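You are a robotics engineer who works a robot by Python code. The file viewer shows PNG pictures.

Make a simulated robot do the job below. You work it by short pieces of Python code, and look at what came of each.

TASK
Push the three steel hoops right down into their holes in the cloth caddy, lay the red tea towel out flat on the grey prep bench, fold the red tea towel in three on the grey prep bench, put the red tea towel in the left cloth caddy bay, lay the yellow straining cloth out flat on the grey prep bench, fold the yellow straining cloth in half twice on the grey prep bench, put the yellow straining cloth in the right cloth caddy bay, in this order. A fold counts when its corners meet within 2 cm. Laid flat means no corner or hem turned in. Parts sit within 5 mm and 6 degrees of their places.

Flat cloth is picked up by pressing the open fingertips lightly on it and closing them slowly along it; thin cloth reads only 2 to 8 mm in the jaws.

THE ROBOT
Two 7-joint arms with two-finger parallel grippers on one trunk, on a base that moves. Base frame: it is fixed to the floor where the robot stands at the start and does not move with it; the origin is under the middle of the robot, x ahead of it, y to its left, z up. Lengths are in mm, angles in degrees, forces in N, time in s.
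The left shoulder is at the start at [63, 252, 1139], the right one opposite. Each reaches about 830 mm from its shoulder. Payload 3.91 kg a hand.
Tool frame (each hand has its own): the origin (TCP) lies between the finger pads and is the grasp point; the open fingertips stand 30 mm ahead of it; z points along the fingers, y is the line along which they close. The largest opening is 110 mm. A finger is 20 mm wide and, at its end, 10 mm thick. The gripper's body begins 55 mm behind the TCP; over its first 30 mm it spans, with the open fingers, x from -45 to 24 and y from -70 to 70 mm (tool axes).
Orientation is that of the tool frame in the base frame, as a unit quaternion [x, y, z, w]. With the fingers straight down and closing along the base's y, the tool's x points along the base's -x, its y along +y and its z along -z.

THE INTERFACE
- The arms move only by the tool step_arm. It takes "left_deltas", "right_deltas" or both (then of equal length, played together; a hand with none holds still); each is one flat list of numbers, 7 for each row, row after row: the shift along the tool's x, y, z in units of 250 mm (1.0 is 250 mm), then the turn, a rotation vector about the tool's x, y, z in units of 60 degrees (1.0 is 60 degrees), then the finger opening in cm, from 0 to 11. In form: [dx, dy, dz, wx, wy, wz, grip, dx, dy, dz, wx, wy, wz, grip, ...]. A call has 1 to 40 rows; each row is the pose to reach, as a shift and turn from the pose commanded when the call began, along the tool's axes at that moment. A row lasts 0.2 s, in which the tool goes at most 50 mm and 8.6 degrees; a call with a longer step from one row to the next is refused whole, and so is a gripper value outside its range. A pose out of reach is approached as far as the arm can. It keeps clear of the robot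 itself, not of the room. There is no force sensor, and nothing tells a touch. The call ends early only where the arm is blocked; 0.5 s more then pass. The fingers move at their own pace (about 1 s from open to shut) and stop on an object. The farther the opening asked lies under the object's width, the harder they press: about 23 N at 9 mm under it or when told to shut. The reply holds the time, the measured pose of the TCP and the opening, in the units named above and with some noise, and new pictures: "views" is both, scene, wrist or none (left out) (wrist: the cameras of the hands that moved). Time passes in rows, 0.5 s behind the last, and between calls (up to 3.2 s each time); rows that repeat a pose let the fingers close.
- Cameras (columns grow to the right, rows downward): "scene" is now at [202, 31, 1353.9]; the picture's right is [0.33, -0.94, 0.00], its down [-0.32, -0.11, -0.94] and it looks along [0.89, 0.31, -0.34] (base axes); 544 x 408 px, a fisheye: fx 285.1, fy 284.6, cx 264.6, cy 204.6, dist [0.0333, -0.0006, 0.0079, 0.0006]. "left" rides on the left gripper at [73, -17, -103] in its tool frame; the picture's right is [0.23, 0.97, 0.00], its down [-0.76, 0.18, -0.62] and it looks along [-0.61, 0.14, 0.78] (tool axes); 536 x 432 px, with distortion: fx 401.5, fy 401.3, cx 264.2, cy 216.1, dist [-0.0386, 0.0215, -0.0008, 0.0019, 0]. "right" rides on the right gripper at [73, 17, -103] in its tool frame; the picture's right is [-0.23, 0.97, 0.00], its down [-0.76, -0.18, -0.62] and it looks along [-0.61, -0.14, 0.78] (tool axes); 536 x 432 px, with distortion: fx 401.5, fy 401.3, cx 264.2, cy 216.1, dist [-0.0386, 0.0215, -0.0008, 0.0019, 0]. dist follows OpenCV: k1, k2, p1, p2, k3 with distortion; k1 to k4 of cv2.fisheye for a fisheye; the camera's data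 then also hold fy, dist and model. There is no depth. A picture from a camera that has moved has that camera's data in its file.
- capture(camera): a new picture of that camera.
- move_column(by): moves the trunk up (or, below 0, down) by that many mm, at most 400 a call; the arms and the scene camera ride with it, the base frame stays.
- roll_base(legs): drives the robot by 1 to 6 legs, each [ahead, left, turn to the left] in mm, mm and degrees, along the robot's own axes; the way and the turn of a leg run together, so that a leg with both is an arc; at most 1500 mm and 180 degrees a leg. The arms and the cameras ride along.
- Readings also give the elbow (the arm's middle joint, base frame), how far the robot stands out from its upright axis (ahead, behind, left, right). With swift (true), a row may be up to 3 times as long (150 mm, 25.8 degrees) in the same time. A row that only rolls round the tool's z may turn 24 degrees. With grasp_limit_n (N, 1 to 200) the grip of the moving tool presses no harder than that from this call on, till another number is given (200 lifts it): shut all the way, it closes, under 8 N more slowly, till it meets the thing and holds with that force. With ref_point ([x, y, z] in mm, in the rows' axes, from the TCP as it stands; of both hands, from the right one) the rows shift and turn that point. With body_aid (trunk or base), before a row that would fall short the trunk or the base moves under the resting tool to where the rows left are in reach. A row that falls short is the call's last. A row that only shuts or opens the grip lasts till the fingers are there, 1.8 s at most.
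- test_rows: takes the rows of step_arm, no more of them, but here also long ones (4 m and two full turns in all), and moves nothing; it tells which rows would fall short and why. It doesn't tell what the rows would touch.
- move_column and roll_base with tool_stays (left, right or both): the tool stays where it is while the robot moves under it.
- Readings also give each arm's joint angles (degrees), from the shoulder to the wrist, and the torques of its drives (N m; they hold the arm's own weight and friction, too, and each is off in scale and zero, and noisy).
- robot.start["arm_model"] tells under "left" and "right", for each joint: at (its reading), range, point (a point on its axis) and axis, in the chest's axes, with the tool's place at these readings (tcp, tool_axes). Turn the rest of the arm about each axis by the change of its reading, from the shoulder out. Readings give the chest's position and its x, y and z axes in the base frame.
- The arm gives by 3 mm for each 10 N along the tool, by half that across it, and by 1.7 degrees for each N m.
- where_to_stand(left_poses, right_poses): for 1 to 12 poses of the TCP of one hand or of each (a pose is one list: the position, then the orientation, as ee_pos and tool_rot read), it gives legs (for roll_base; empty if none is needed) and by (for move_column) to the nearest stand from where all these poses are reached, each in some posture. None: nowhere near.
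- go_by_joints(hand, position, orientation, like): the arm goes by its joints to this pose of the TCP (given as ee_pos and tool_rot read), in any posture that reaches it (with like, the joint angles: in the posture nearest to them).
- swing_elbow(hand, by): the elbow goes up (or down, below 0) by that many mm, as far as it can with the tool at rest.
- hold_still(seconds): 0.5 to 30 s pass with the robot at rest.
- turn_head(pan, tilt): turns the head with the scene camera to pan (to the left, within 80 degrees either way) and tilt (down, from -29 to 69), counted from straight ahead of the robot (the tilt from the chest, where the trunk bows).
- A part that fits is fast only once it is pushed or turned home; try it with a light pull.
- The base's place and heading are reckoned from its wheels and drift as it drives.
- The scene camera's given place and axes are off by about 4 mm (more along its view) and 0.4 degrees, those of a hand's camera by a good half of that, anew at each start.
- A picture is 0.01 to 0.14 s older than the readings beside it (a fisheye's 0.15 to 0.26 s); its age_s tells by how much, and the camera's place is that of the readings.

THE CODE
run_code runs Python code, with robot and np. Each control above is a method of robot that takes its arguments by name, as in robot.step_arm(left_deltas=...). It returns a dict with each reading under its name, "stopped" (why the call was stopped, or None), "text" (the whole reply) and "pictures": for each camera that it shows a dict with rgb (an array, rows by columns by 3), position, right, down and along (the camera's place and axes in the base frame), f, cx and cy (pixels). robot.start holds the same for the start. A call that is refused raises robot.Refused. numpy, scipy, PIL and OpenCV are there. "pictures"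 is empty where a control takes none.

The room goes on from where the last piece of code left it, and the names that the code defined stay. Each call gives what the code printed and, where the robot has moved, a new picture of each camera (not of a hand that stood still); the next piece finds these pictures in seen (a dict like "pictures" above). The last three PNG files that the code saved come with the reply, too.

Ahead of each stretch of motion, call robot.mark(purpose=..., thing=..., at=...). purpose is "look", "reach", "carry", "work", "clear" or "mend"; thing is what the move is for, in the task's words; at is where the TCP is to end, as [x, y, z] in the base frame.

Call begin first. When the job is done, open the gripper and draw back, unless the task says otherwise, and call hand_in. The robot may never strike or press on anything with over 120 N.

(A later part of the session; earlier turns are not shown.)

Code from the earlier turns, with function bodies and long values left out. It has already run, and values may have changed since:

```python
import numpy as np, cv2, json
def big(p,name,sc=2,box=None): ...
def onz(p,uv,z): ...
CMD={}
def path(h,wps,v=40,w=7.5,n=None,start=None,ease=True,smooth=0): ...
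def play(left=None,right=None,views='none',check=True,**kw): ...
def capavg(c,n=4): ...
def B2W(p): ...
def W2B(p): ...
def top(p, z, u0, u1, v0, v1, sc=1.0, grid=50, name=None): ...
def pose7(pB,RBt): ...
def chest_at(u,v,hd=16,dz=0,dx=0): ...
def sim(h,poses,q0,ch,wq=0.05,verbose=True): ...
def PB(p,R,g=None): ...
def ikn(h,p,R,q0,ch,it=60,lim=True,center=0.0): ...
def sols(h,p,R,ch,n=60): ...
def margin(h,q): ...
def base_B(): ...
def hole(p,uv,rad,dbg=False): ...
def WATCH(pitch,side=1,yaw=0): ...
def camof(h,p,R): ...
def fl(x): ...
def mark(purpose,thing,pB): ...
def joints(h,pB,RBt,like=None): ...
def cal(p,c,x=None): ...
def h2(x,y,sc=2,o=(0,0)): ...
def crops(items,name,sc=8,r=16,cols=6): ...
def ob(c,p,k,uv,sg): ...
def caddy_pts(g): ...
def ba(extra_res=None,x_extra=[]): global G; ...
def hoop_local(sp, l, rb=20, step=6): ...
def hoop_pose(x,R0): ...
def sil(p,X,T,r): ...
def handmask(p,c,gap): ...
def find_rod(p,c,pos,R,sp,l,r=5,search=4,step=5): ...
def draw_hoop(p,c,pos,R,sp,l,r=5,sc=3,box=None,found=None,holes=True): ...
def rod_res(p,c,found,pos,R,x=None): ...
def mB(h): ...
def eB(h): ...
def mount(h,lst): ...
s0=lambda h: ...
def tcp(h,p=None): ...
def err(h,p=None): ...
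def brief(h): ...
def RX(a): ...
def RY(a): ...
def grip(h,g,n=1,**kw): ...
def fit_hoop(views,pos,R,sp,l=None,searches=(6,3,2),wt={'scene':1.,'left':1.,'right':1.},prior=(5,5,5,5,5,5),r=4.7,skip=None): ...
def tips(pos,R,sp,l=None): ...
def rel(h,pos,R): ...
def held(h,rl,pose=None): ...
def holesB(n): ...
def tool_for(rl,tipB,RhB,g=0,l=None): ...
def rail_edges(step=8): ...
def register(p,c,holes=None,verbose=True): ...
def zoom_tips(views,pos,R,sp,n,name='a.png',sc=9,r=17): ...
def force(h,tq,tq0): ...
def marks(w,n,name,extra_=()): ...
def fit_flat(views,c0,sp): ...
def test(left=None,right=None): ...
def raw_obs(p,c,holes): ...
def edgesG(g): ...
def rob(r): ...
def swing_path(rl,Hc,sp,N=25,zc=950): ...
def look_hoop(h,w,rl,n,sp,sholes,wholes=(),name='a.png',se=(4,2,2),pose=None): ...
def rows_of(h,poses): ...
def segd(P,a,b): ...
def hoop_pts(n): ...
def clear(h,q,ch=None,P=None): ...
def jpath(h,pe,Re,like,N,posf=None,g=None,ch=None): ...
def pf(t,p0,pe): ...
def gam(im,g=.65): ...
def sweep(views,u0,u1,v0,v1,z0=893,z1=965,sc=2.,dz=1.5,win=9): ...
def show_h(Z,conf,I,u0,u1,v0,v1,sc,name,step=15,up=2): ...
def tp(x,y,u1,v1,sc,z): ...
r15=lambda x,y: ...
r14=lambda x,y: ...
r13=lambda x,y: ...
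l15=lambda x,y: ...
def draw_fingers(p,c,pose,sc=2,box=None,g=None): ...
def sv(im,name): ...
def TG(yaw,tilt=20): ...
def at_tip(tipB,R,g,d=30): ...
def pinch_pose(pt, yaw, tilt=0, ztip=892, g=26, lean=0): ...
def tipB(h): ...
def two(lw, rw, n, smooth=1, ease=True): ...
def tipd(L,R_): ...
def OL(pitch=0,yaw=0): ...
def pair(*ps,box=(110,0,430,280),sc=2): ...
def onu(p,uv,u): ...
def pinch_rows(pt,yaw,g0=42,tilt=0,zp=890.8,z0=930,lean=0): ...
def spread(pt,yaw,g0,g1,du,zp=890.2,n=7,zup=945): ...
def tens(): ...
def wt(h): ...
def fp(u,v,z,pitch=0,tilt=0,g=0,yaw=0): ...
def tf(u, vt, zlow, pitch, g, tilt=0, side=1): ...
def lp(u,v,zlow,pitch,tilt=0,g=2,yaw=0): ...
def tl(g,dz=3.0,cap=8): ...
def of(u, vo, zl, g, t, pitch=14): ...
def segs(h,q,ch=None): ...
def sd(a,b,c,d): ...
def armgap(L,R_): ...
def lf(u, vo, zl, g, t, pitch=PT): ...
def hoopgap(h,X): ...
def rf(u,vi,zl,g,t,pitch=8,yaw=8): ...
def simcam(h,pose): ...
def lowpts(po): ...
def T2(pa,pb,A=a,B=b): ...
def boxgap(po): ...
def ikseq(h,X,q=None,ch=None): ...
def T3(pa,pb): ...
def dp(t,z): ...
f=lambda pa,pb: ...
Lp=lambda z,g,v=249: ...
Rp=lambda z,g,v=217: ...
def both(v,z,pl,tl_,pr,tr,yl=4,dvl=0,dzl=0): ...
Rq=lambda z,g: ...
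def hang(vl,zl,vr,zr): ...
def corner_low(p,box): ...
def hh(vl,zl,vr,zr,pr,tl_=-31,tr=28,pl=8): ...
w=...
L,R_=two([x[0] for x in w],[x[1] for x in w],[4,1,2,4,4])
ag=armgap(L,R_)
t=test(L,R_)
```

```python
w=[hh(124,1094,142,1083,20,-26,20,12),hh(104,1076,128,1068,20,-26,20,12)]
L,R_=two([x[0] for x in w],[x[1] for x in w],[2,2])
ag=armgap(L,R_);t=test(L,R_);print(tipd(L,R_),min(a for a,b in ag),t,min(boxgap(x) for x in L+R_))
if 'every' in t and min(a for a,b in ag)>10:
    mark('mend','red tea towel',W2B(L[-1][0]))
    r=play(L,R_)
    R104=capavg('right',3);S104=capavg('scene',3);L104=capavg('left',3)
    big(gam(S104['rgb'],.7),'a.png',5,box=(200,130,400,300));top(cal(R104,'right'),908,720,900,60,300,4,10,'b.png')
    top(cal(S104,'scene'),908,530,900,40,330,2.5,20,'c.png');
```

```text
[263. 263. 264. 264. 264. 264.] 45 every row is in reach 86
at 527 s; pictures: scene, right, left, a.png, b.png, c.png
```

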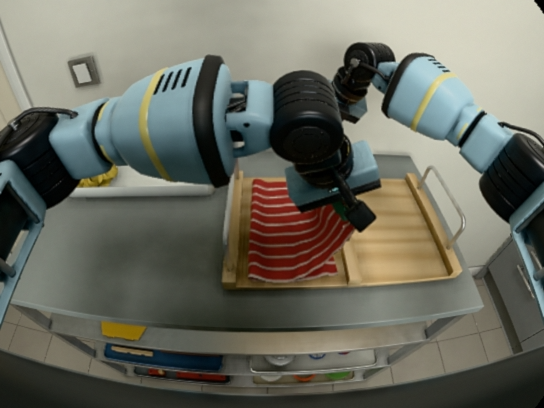

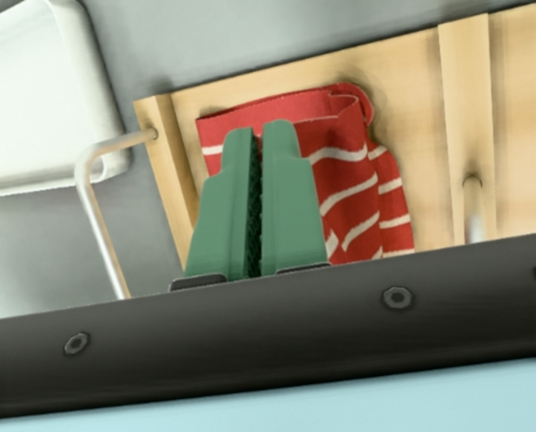

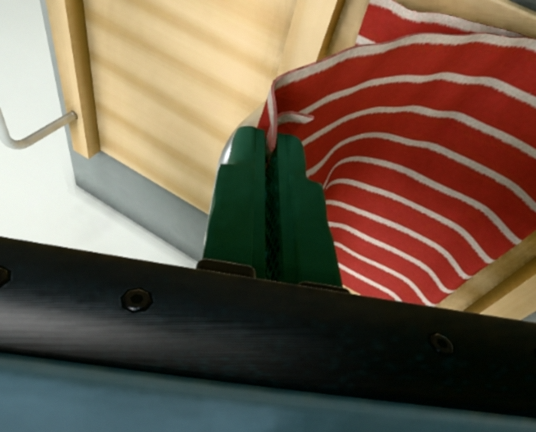

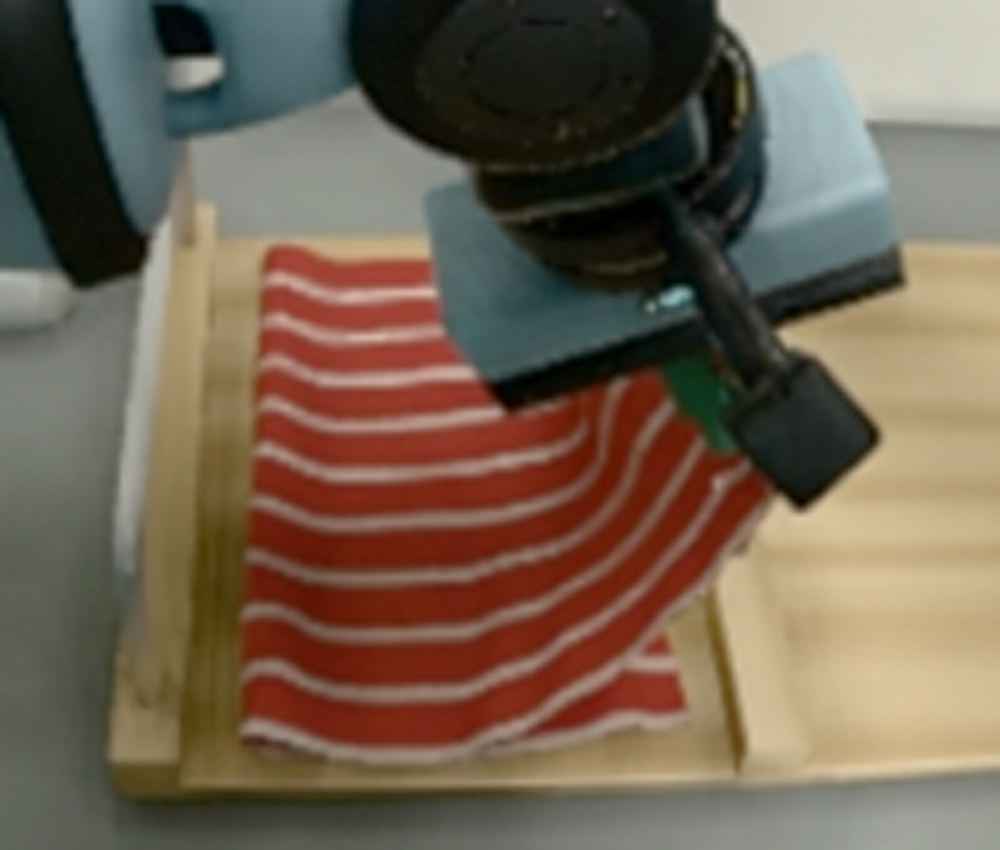

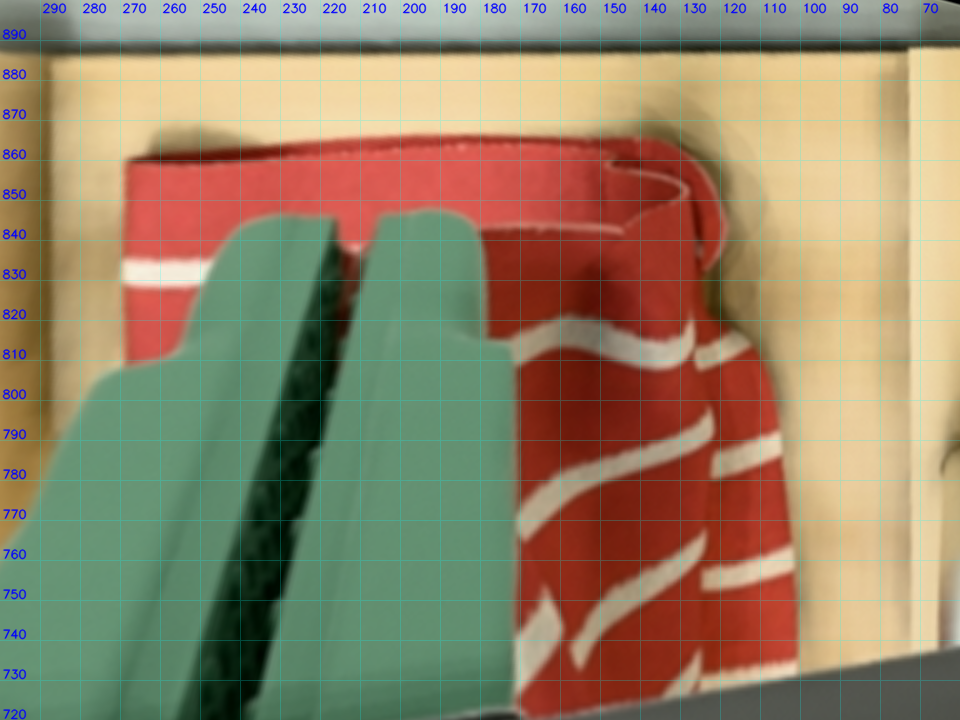

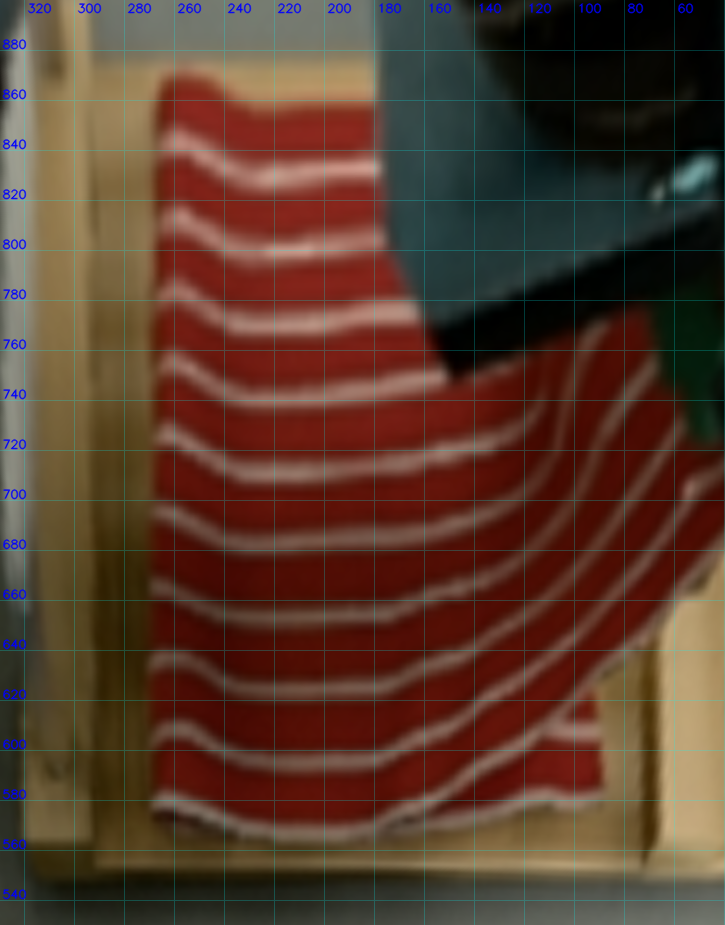

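```python
w=[hh(84,1082,128,1070,21,-32,25,12),hh(62,1084,126,1072,22,-38,29,12)]
L,R_=two([x[0] for x in w],[x[1] for x in w],[2,2])
ag=armgap(L,R_);t=test(L,R_);print(tipd(L,R_),ag,t,min(boxgap(x) for x in L+R_))
if 'every' in t and min(a for a,b in ag)>10:
    mark('mend','red tea towel',W2B(L[-1][0]))
    r=play(L,R_)
    R105=capavg('right',3);S105=capavg('scene',3)
    big(gam(S105['rgb'],.7),'a.png',5,box=(200,130,400,300))
    top(cal(S105,'scene'),908,530,900,40,330,2.5,20,'c.png');
```

```text
[265. 265. 267. 269. 270. 271.] [(44, 0), (44, 0), (45, 0), (45, 0), (46, 0), (43, 0)] every row is in reach 81
at 529 s; pictures: scene, right, left, a.png, c.png
```

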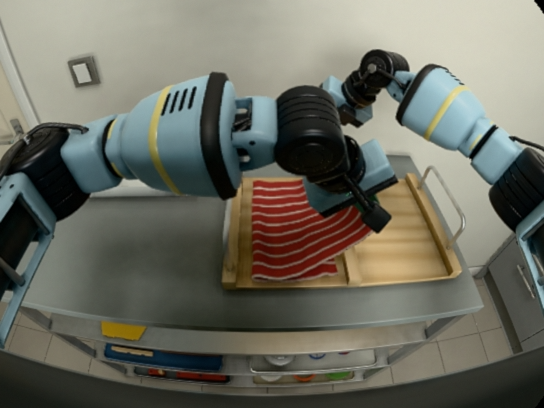

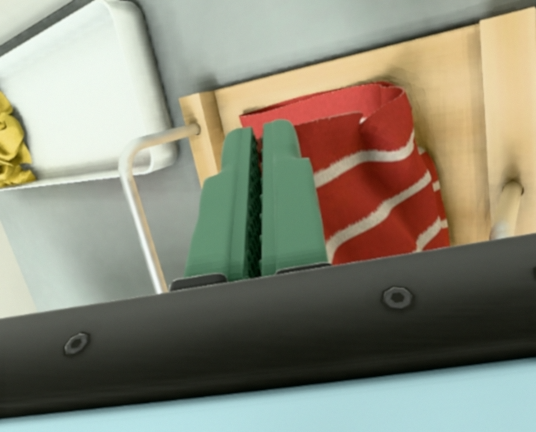

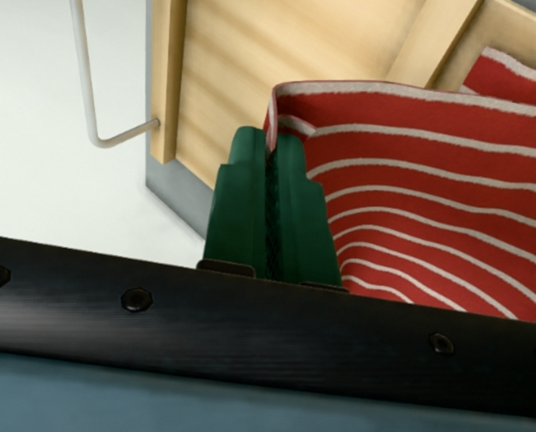

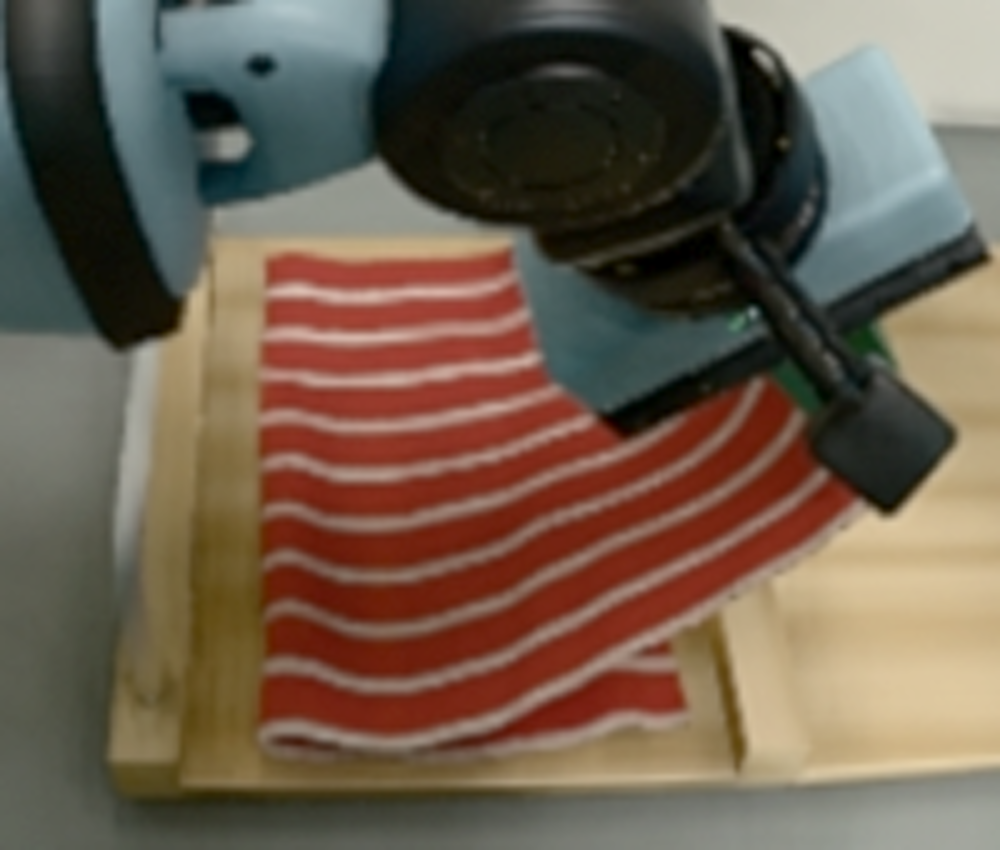

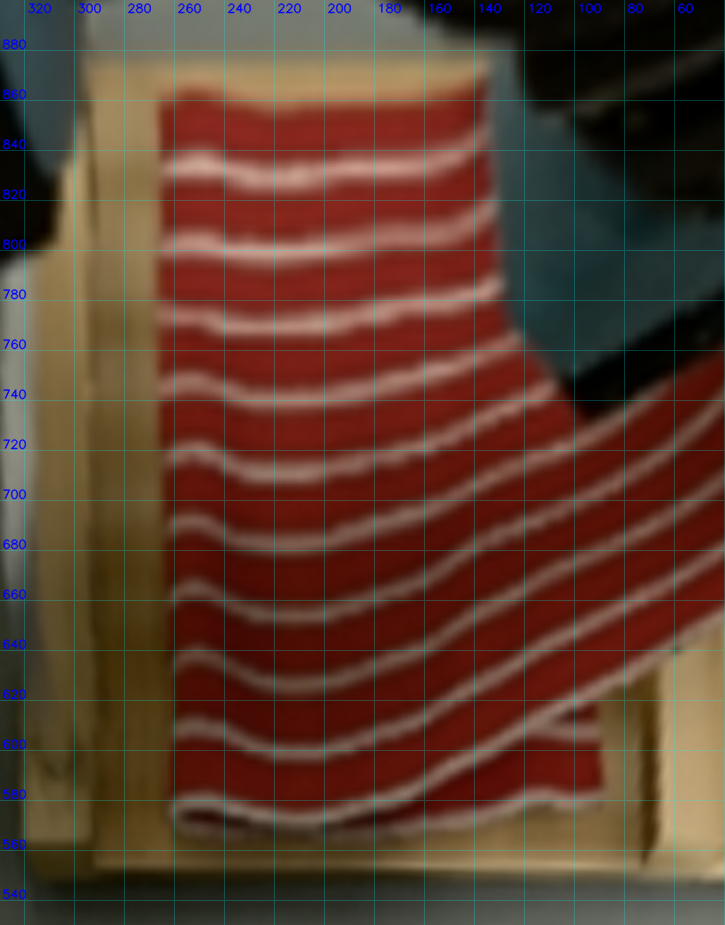

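```python
w=[hh(70,1044,104,1050,21,-34,25,12),hh(77,1016,95,1034,21,-30,22,12),hh(106,1016,118,1034,21,-24,21,14),hh(150,976,168,985,21,-14,18,18)]
L,R_=two([x[0] for x in w],[x[1] for x in w],[3,2,2,4])
ag=armgap(L,R_);t=test(L,R_);bg=[boxgap(x) for x in L+R_];print(tipd(L,R_),ag,t,bg)
if 'every' in t and min(a for a,b in ag)>10 and min(bg)>12:
    mark('mend','red tea towel',W2B(L[-1][0]))
    r=play(L,R_)
    R106=capavg('right',3);S106=capavg('scene',3);L106=capavg('left',3)
    big(gam(L106['rgb'],.8),'a.png',2);top(cal(R106,'right'),910,720,900,60,300,4,10,'b.png')
    top(cal(S106,'scene'),908,530,900,40,330,2.5,20,'c.png');
```

```text
[270. 268. 267. 265. 265. 264. 264. 264. 264. 264. 264. 264. 264.] [(46, 0), (49, 0), (54, 0), (59, 0), (63, 0), (66, 0), (68, 0), (68, 0), (67, 0), (65, 0), (63, 0), (62, 0), (62, 0)] every row is in reach [81, 75, 69, 64, 59, 57, 58, 63, 68, 74, 81, 76, 70, 80, 78, 71, 65, 59, 56, 58, 57, 45, 31, 22, 21, 22]
at 532 s; pictures: scene, right, left, a.png, b.png, c.png
```

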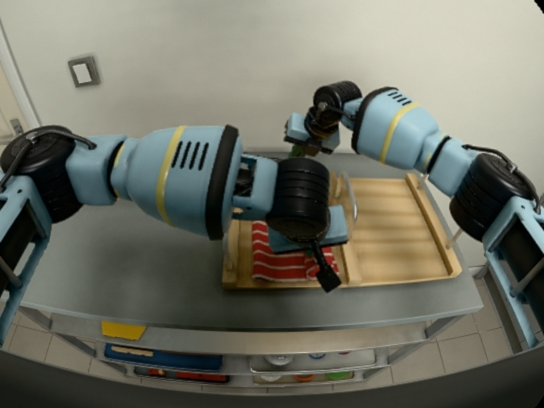

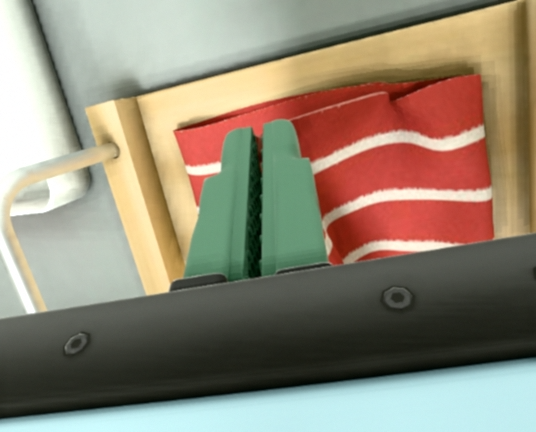

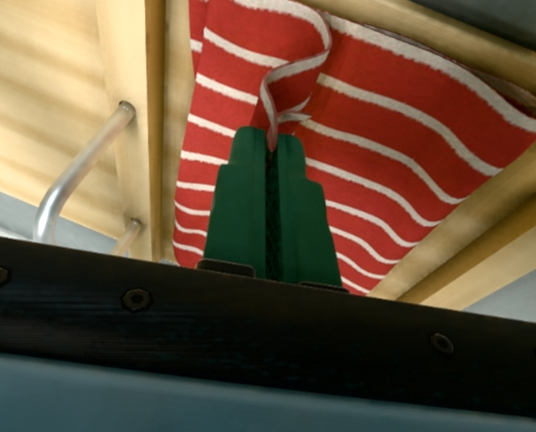

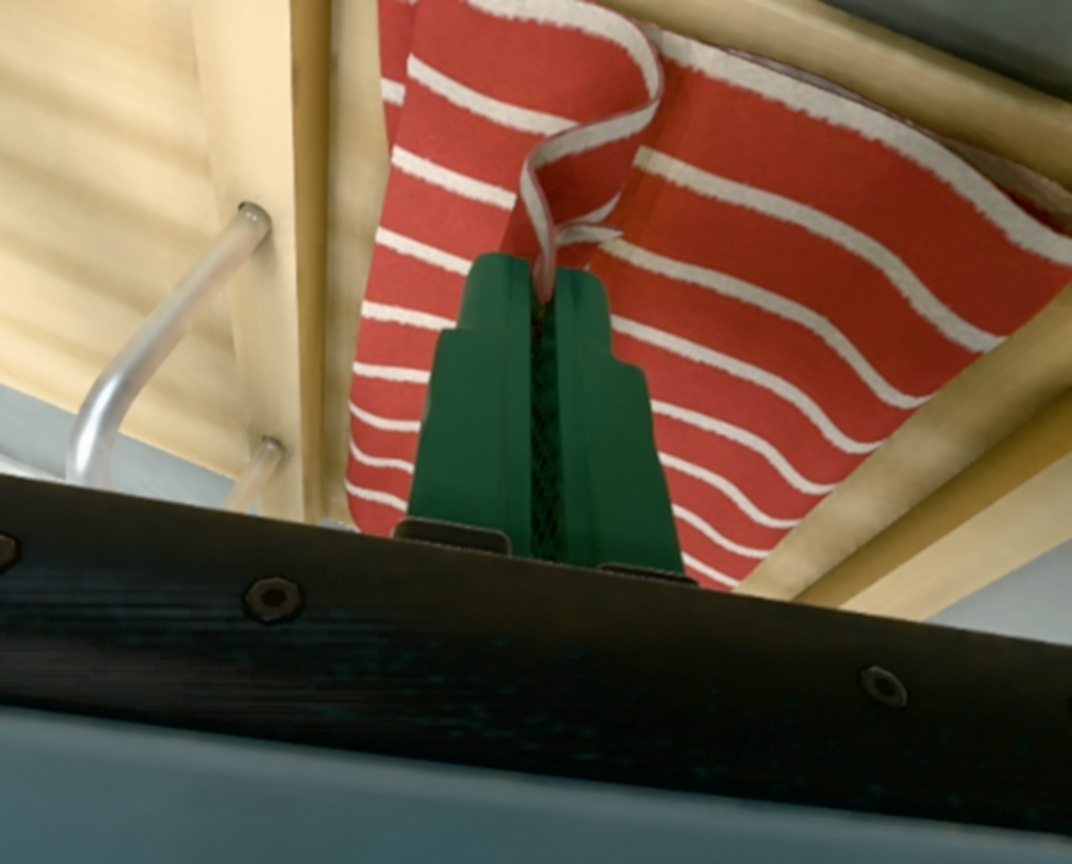

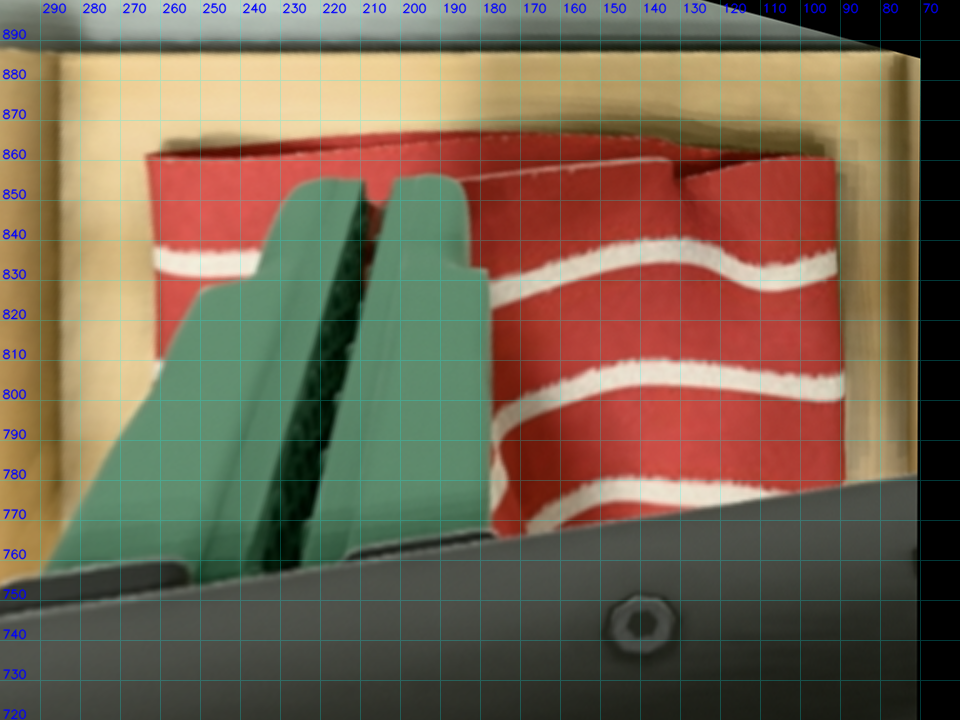

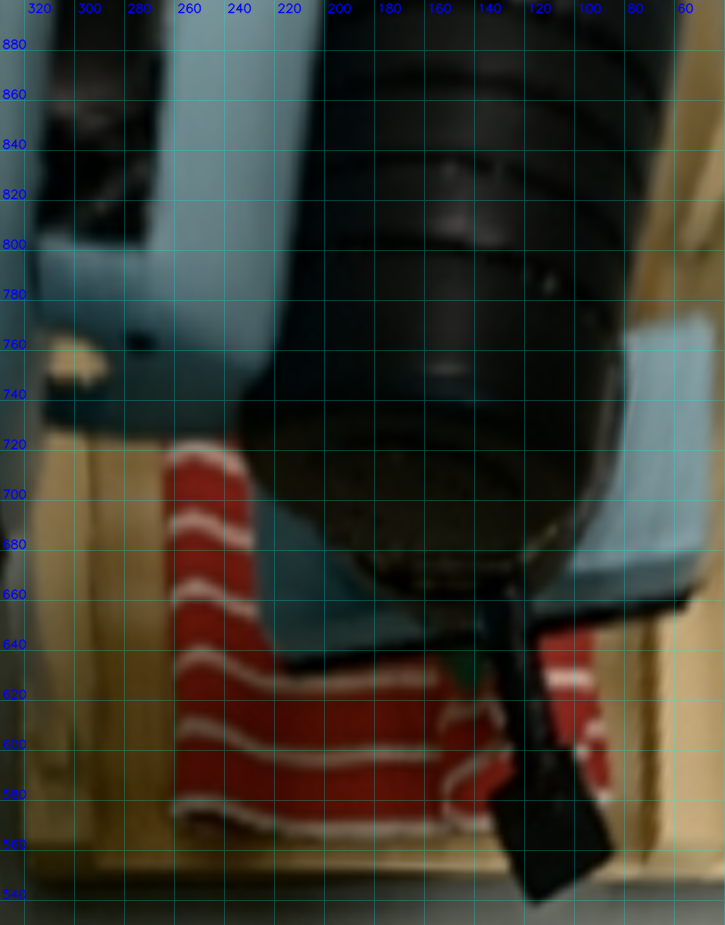

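```python
def h2(ul,vl,zl,pl,tl_,ur,vr,zr,pr,tr,yl=0): return fp(ul,vl,zl,pl,tl_,0,yl),fp(ur,vr,zr,pr,tr,0,-180)
w=[h2(591,128,998,16,-20,850,128,1034,21,21),h2(592,120,1006,15,-22,848,122,1060,21,22),h2(592,134,996,16,-20,848,152,1054,21,21),h2(591,165,964,20,-12,850,200,1000,22,20)]
L,R_=two([x[0] for x in w],[x[1] for x in w],[3,2,2,4])
ag=armgap(L,R_);t=test(L,R_);bg=[boxgap(x) for x in L+R_];print(tipd(L,R_),ag,t,bg)
if 'every' in t and min(a for a,b in ag)>10 and min(bg)>12:
    mark('mend','red tea towel',W2B(R_[-1][0]))
    r=play(L,R_)
    R107=capavg('right',3);L107=capavg('left',3)
    big(gam(L107['rgb'],.8),'a.png',2);top(cal(R107,'right'),915,720,900,60,300,4,10,'b.png');big(R107['rgb'],'c.png',2)
```

```text
[263. 262. 262. 261. 261. 262. 262. 263. 263. 263. 263. 263. 264.] [(65, 0), (70, 0), (77, 0), (84, 0), (88, 0), (91, 0), (89, 0), (87, 0), (83, 0), (80, 0), (76, 0), (73, 0), (72, 0)] every row is in reach [73, 77, 79, 74, 71, 70, 72, 77, 76, 69, 63, 59, 55, 21, 26, 39, 55, 69, 76, 76, 71, 62, 54, 51, 52, 54]
at 535 s; pictures: scene, right, left, a.png, b.png, c.png
```

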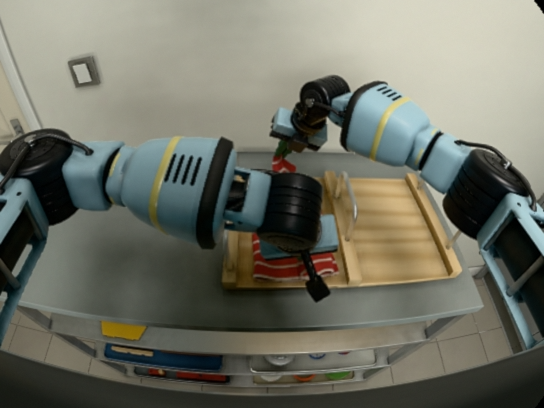

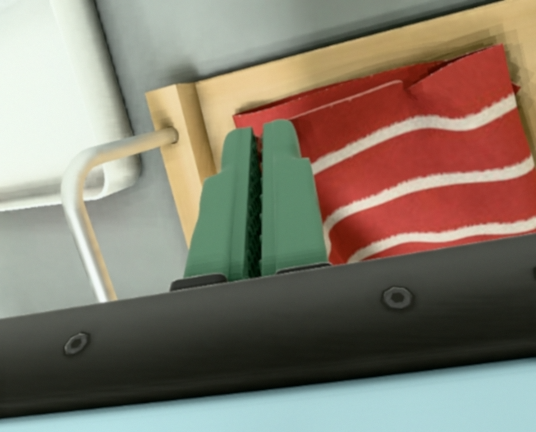

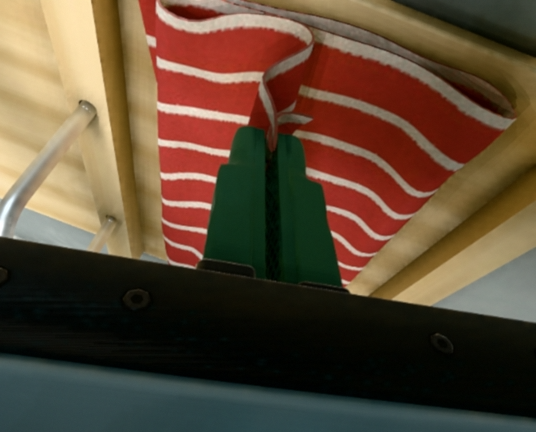

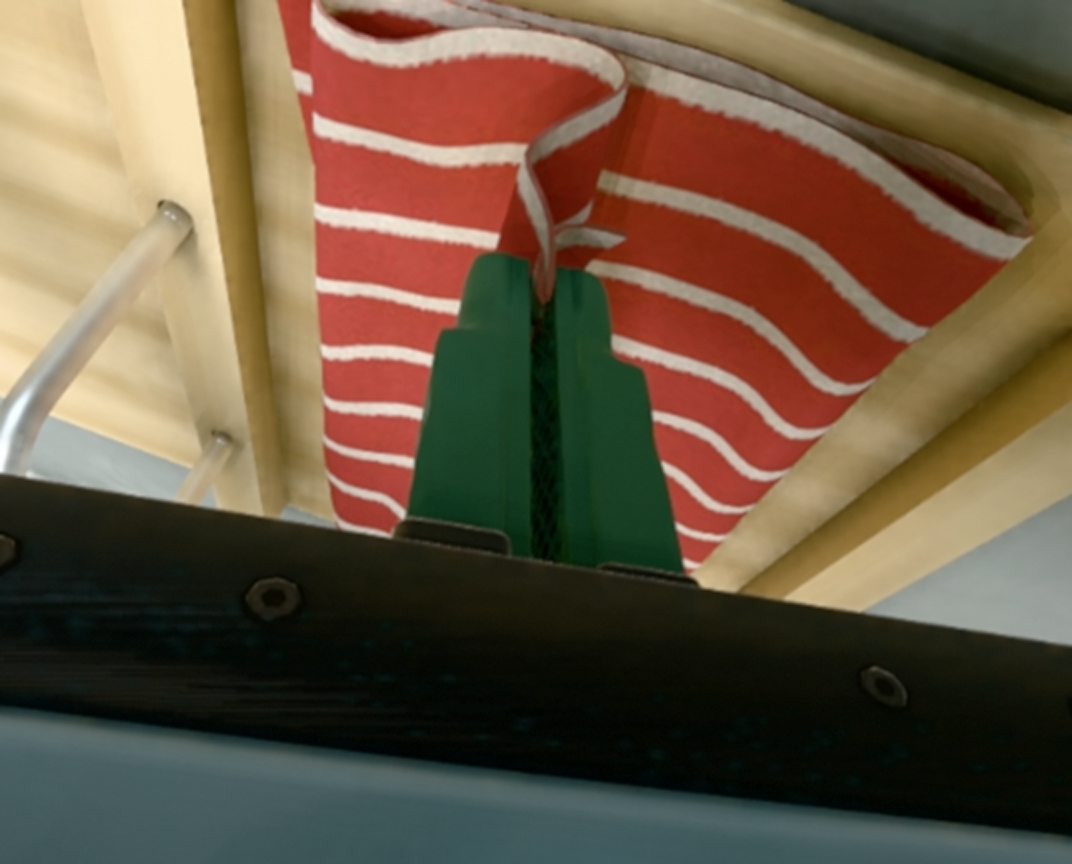

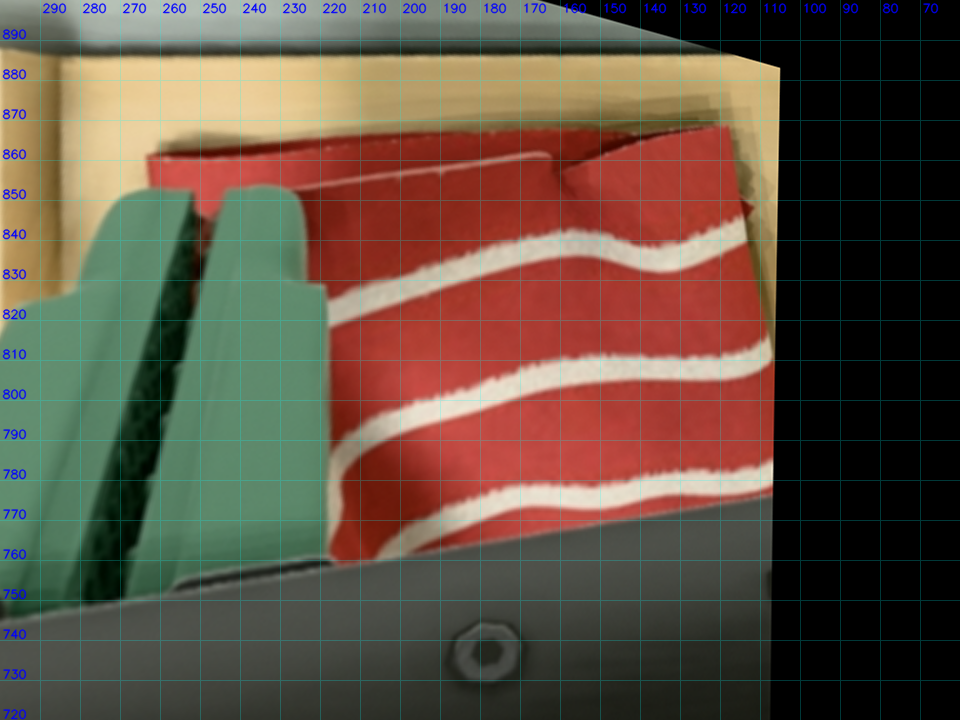

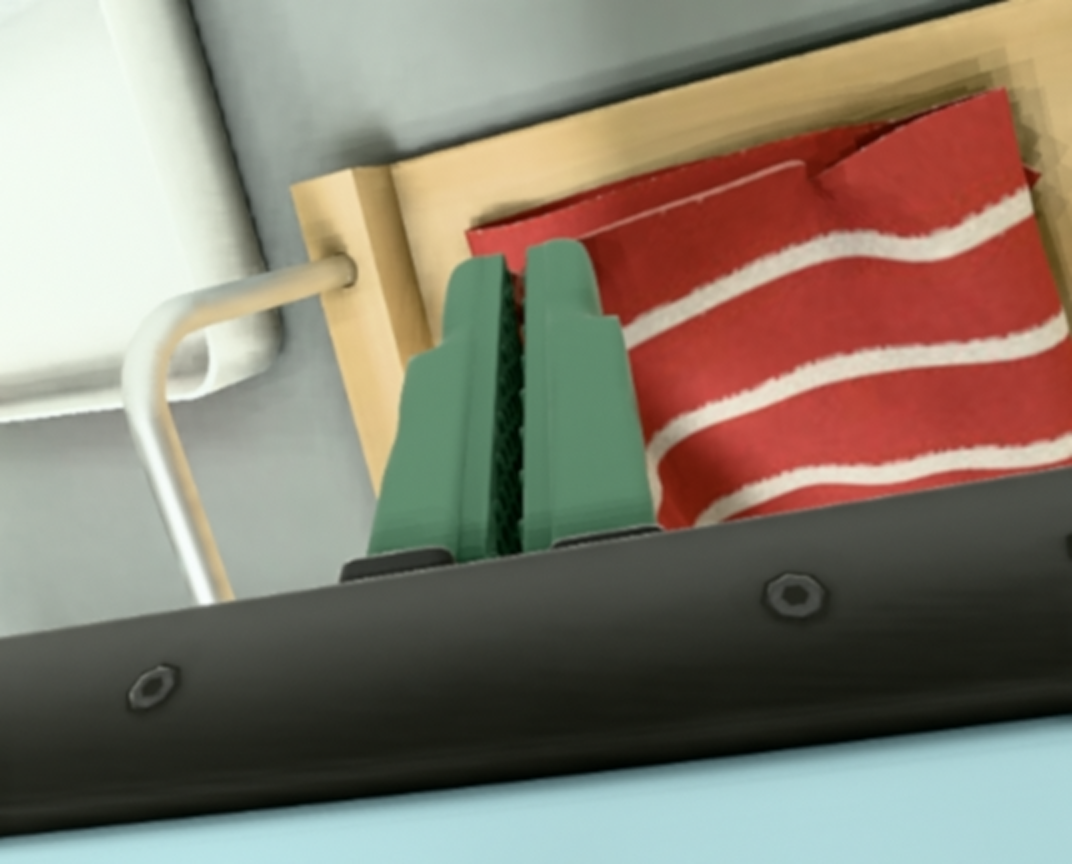

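```python
print([W2B(onz(cal(L107,'left'),(157,6),z)).round().tolist() for z in(908,914)])
w=[h2(591,190,938,24,-7,851,228,962,22,21,2),h2(592,212,914,26,-2,853,245,918,22,21,4)]
L,R_=two([x[0] for x in w],[x[1] for x in w],[3,3])
ag=armgap(L,R_);t=test(L,R_);bg=[boxgap(x) for x in L+R_];print(tipd(L,R_),ag,t,bg)
if 'every' in t and min(a for a,b in ag)>10 and min(bg)>10:
    mark('mend','red tea towel',W2B(R_[-1][0]))
    r=play(L,R_)
    R108=capavg('right',3);L108=capavg('left',3)
    big(gam(L108['rgb'],.8),'a.png',2);top(cal(R108,'right'),912,780,900,100,310,5,10,'b.png');big(R108['rgb'],'c.png',2)
```

```text
[[588.0, 95.0, 908.0], [584.0, 98.0, 914.0]]
[264. 264. 264. 264. 263. 263. 263. 263.] [(72, 0), (71, 0), (70, 0), (66, 0), (61, 0), (56, 0), (50, 0), (49, 0)] every row is in reach [52, 46, 39, 31, 25, 19, 16, 13, 56, 58, 61, 46, 32, 22, 17, 16]
at 537 s; pictures: scene, right, left, a.png, b.png, c.png
```

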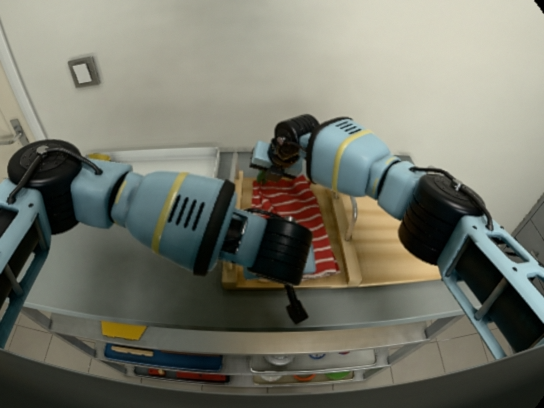

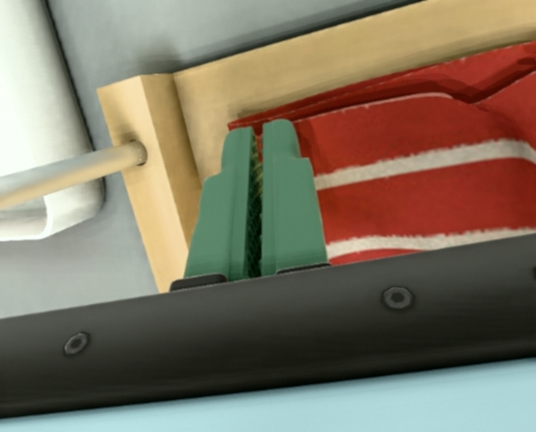

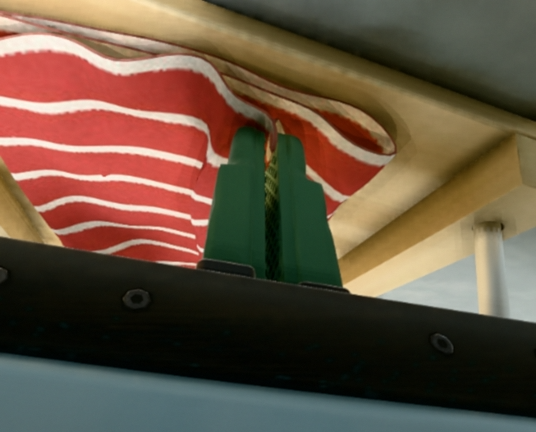

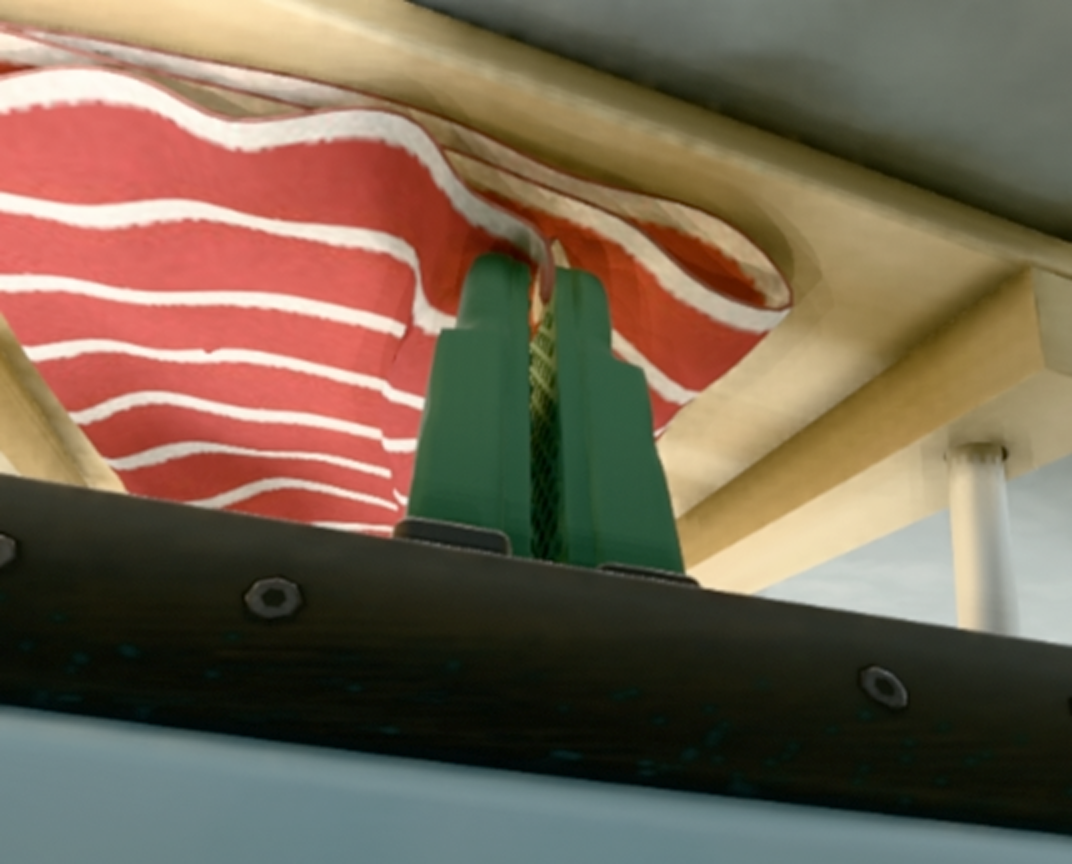

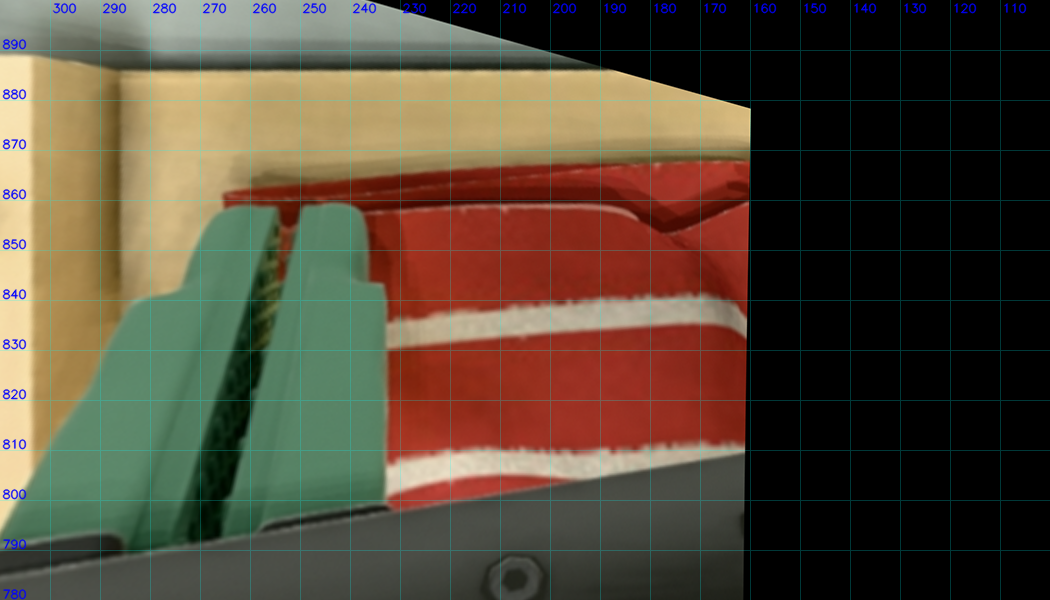

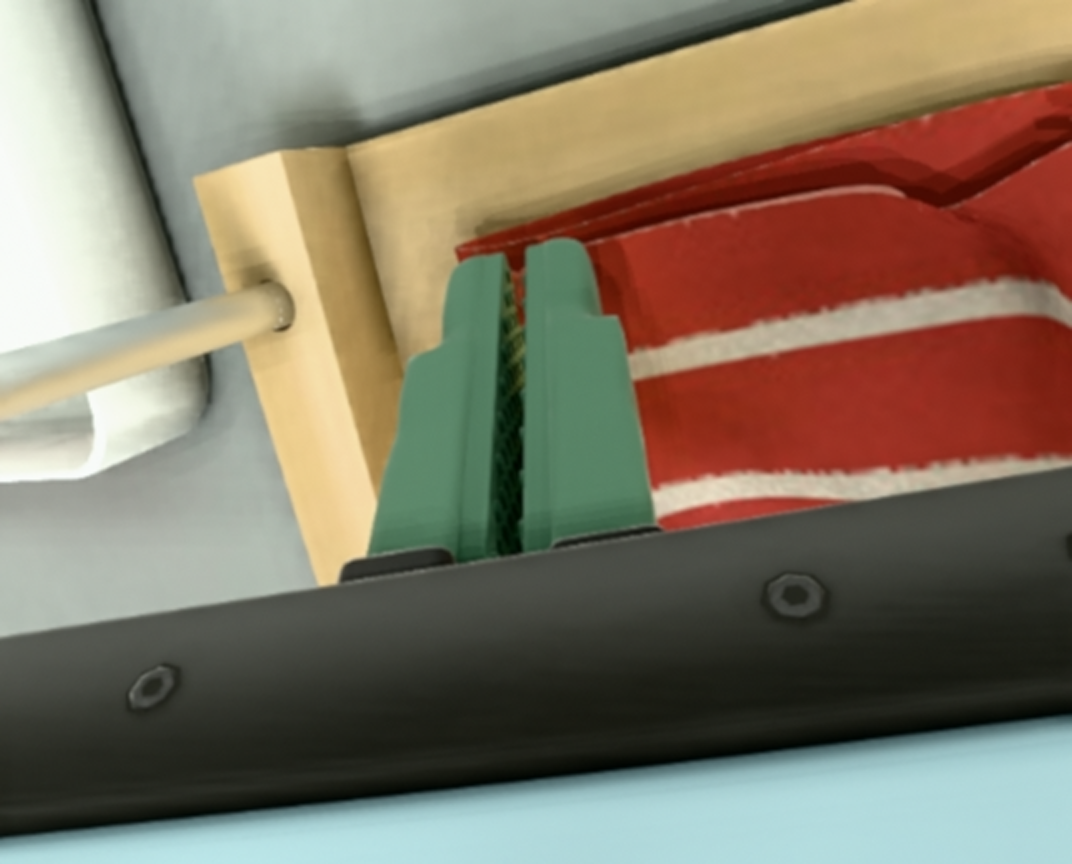

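```python
L=path('left',[fp(591,214,926,29,0,0,8),fp(591,222,926,30,1,0,9)],n=3)
print([boxgap(x) for x in L],armgap(L,[tuple(CMD['right'])]))
mark('mend','red tea towel',W2B(L[-1][0]))
r=play(L)
L109=capavg('left',4)
big(gam(L109['rgb'],.8),'a.png',2);pair(L107,L108,L109,box=(190,60,370,200),sc=3)
big(gam(L109['rgb'],.8),'b.png',2)
```

```text
[13, 14, 11] [(49, 0), (49, 0), (55, 0)]
at 538 s; pictures: scene, left, a.png, b.png
```

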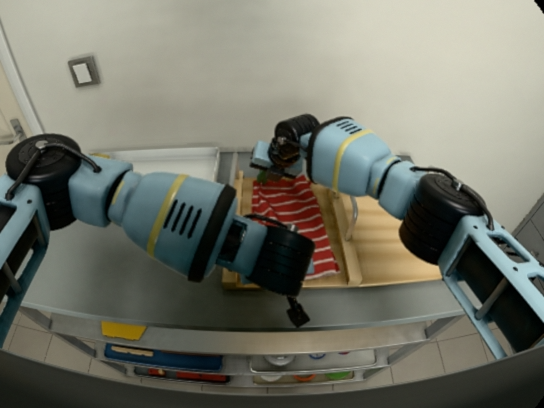

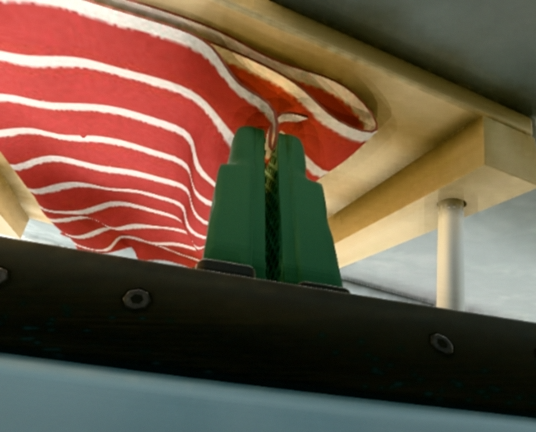

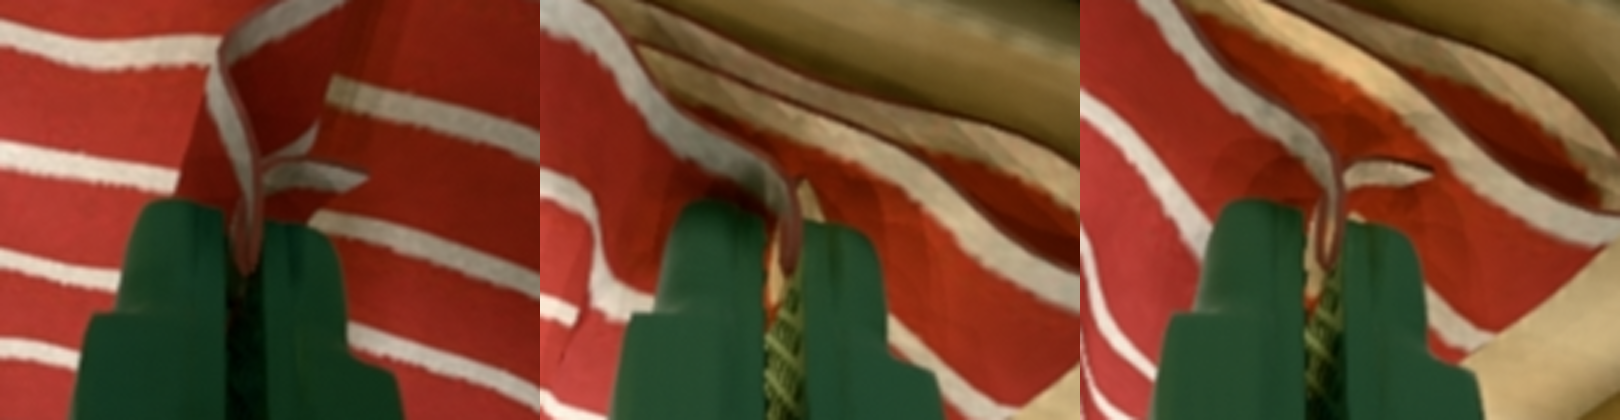

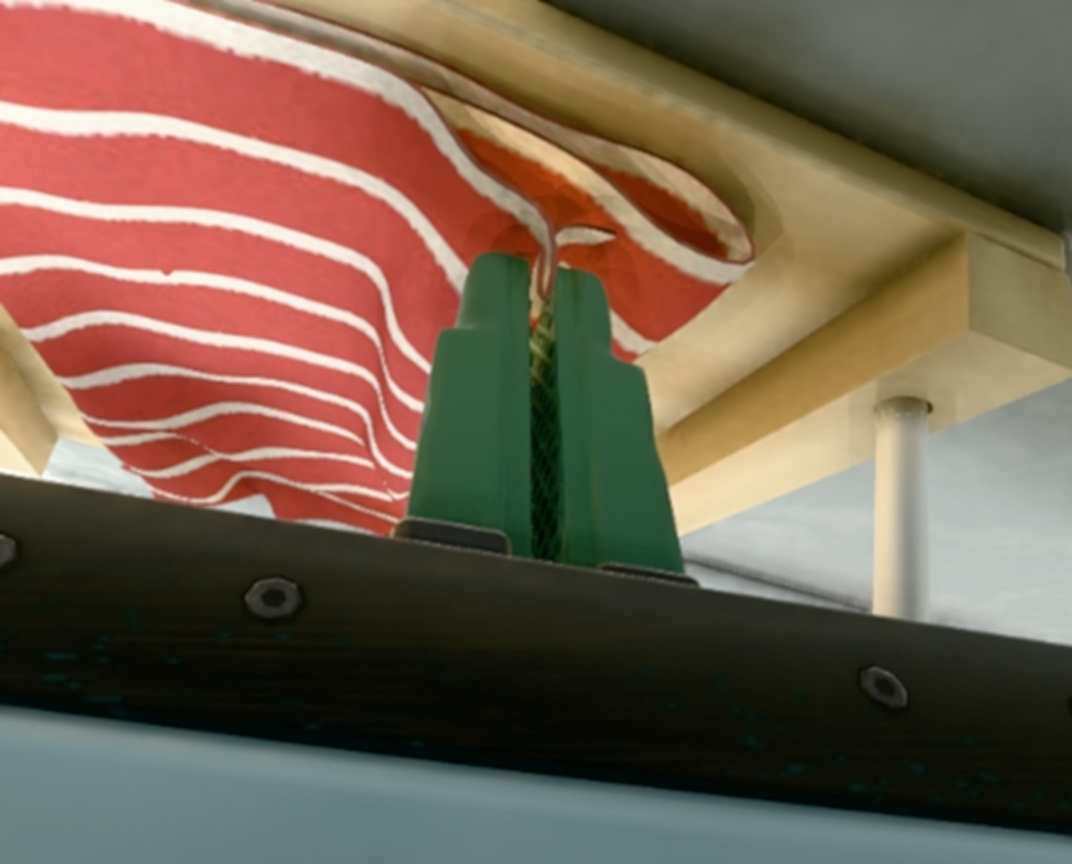

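```python
def inner(u,vi,zl,g,t,pitch,yaw):
    # the -v finger's pad face stays at (u,vi); zl = lowest corner of that finger's pad side
    R=RX(t)*OL(pitch,yaw);y=R.apply([0,1,0]);y=y*np.sign(y[1])
    c=np.array([u,vi,zl-min(R.apply([x,0,0])[2] for x in(-10,10))])+y*g/2
    return at_tip(c,R,g)
Ln=lambda v,z,g: inner(591,v,z,g,0.5,33,13)
L=[Ln(223,917,0),Ln(222,911,0),Ln(220,906,0),Ln(219,902.3,0),Ln(219,902,0)]+[Ln(219,902,g) for g in(6,11,16,21,25,25)]+[Ln(219,z,25) for z in(906,916,932)]
L+=path('left',[fp(585,205,965,24,-3,30,6)],n=3,start=L[-1])
Rn=lambda v,z,g: inner(853,v,z,g,21,22,-180)
R_=[Rn(246,920,0),Rn(248,925,0),Rn(247,918,0),Rn(245,912,0),Rn(244,909,0)]+[Rn(244,909,g) for g in(5,9,13,15,15,15)]+[Rn(243,913,15),Rn(239,923,15),Rn(233,938,15)]
R_+=path('right',[fp(856,205,975,20,16,30,-180)],n=3,start=R_[-1])
ag=armgap(L,R_);t=test(L,R_);print(ag,t,[boxgap(x) for x in L],[boxgap(x) for x in R_])
```

```text
[(66, 0), (66, 0), (64, 0), (63, 0), (63, 0), (64, 0), (65, 0), (65, 0), (67, 0), (69, 0), (69, 0), (71, 0), (76, 0), (79, 0), (78, 0), (74, 0), (71, 0)] every row is in reach [15, 16, 17, 16, 16, 16, 15, 15, 15, 15, 15, 16, 16, 20, 22, 35, 43] [14, 12, 13, 17, 19, 17, 15, 13, 12, 12, 12, 11, 14, 25, 35, 55, 56]
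at 538 s; pictures: scene
```

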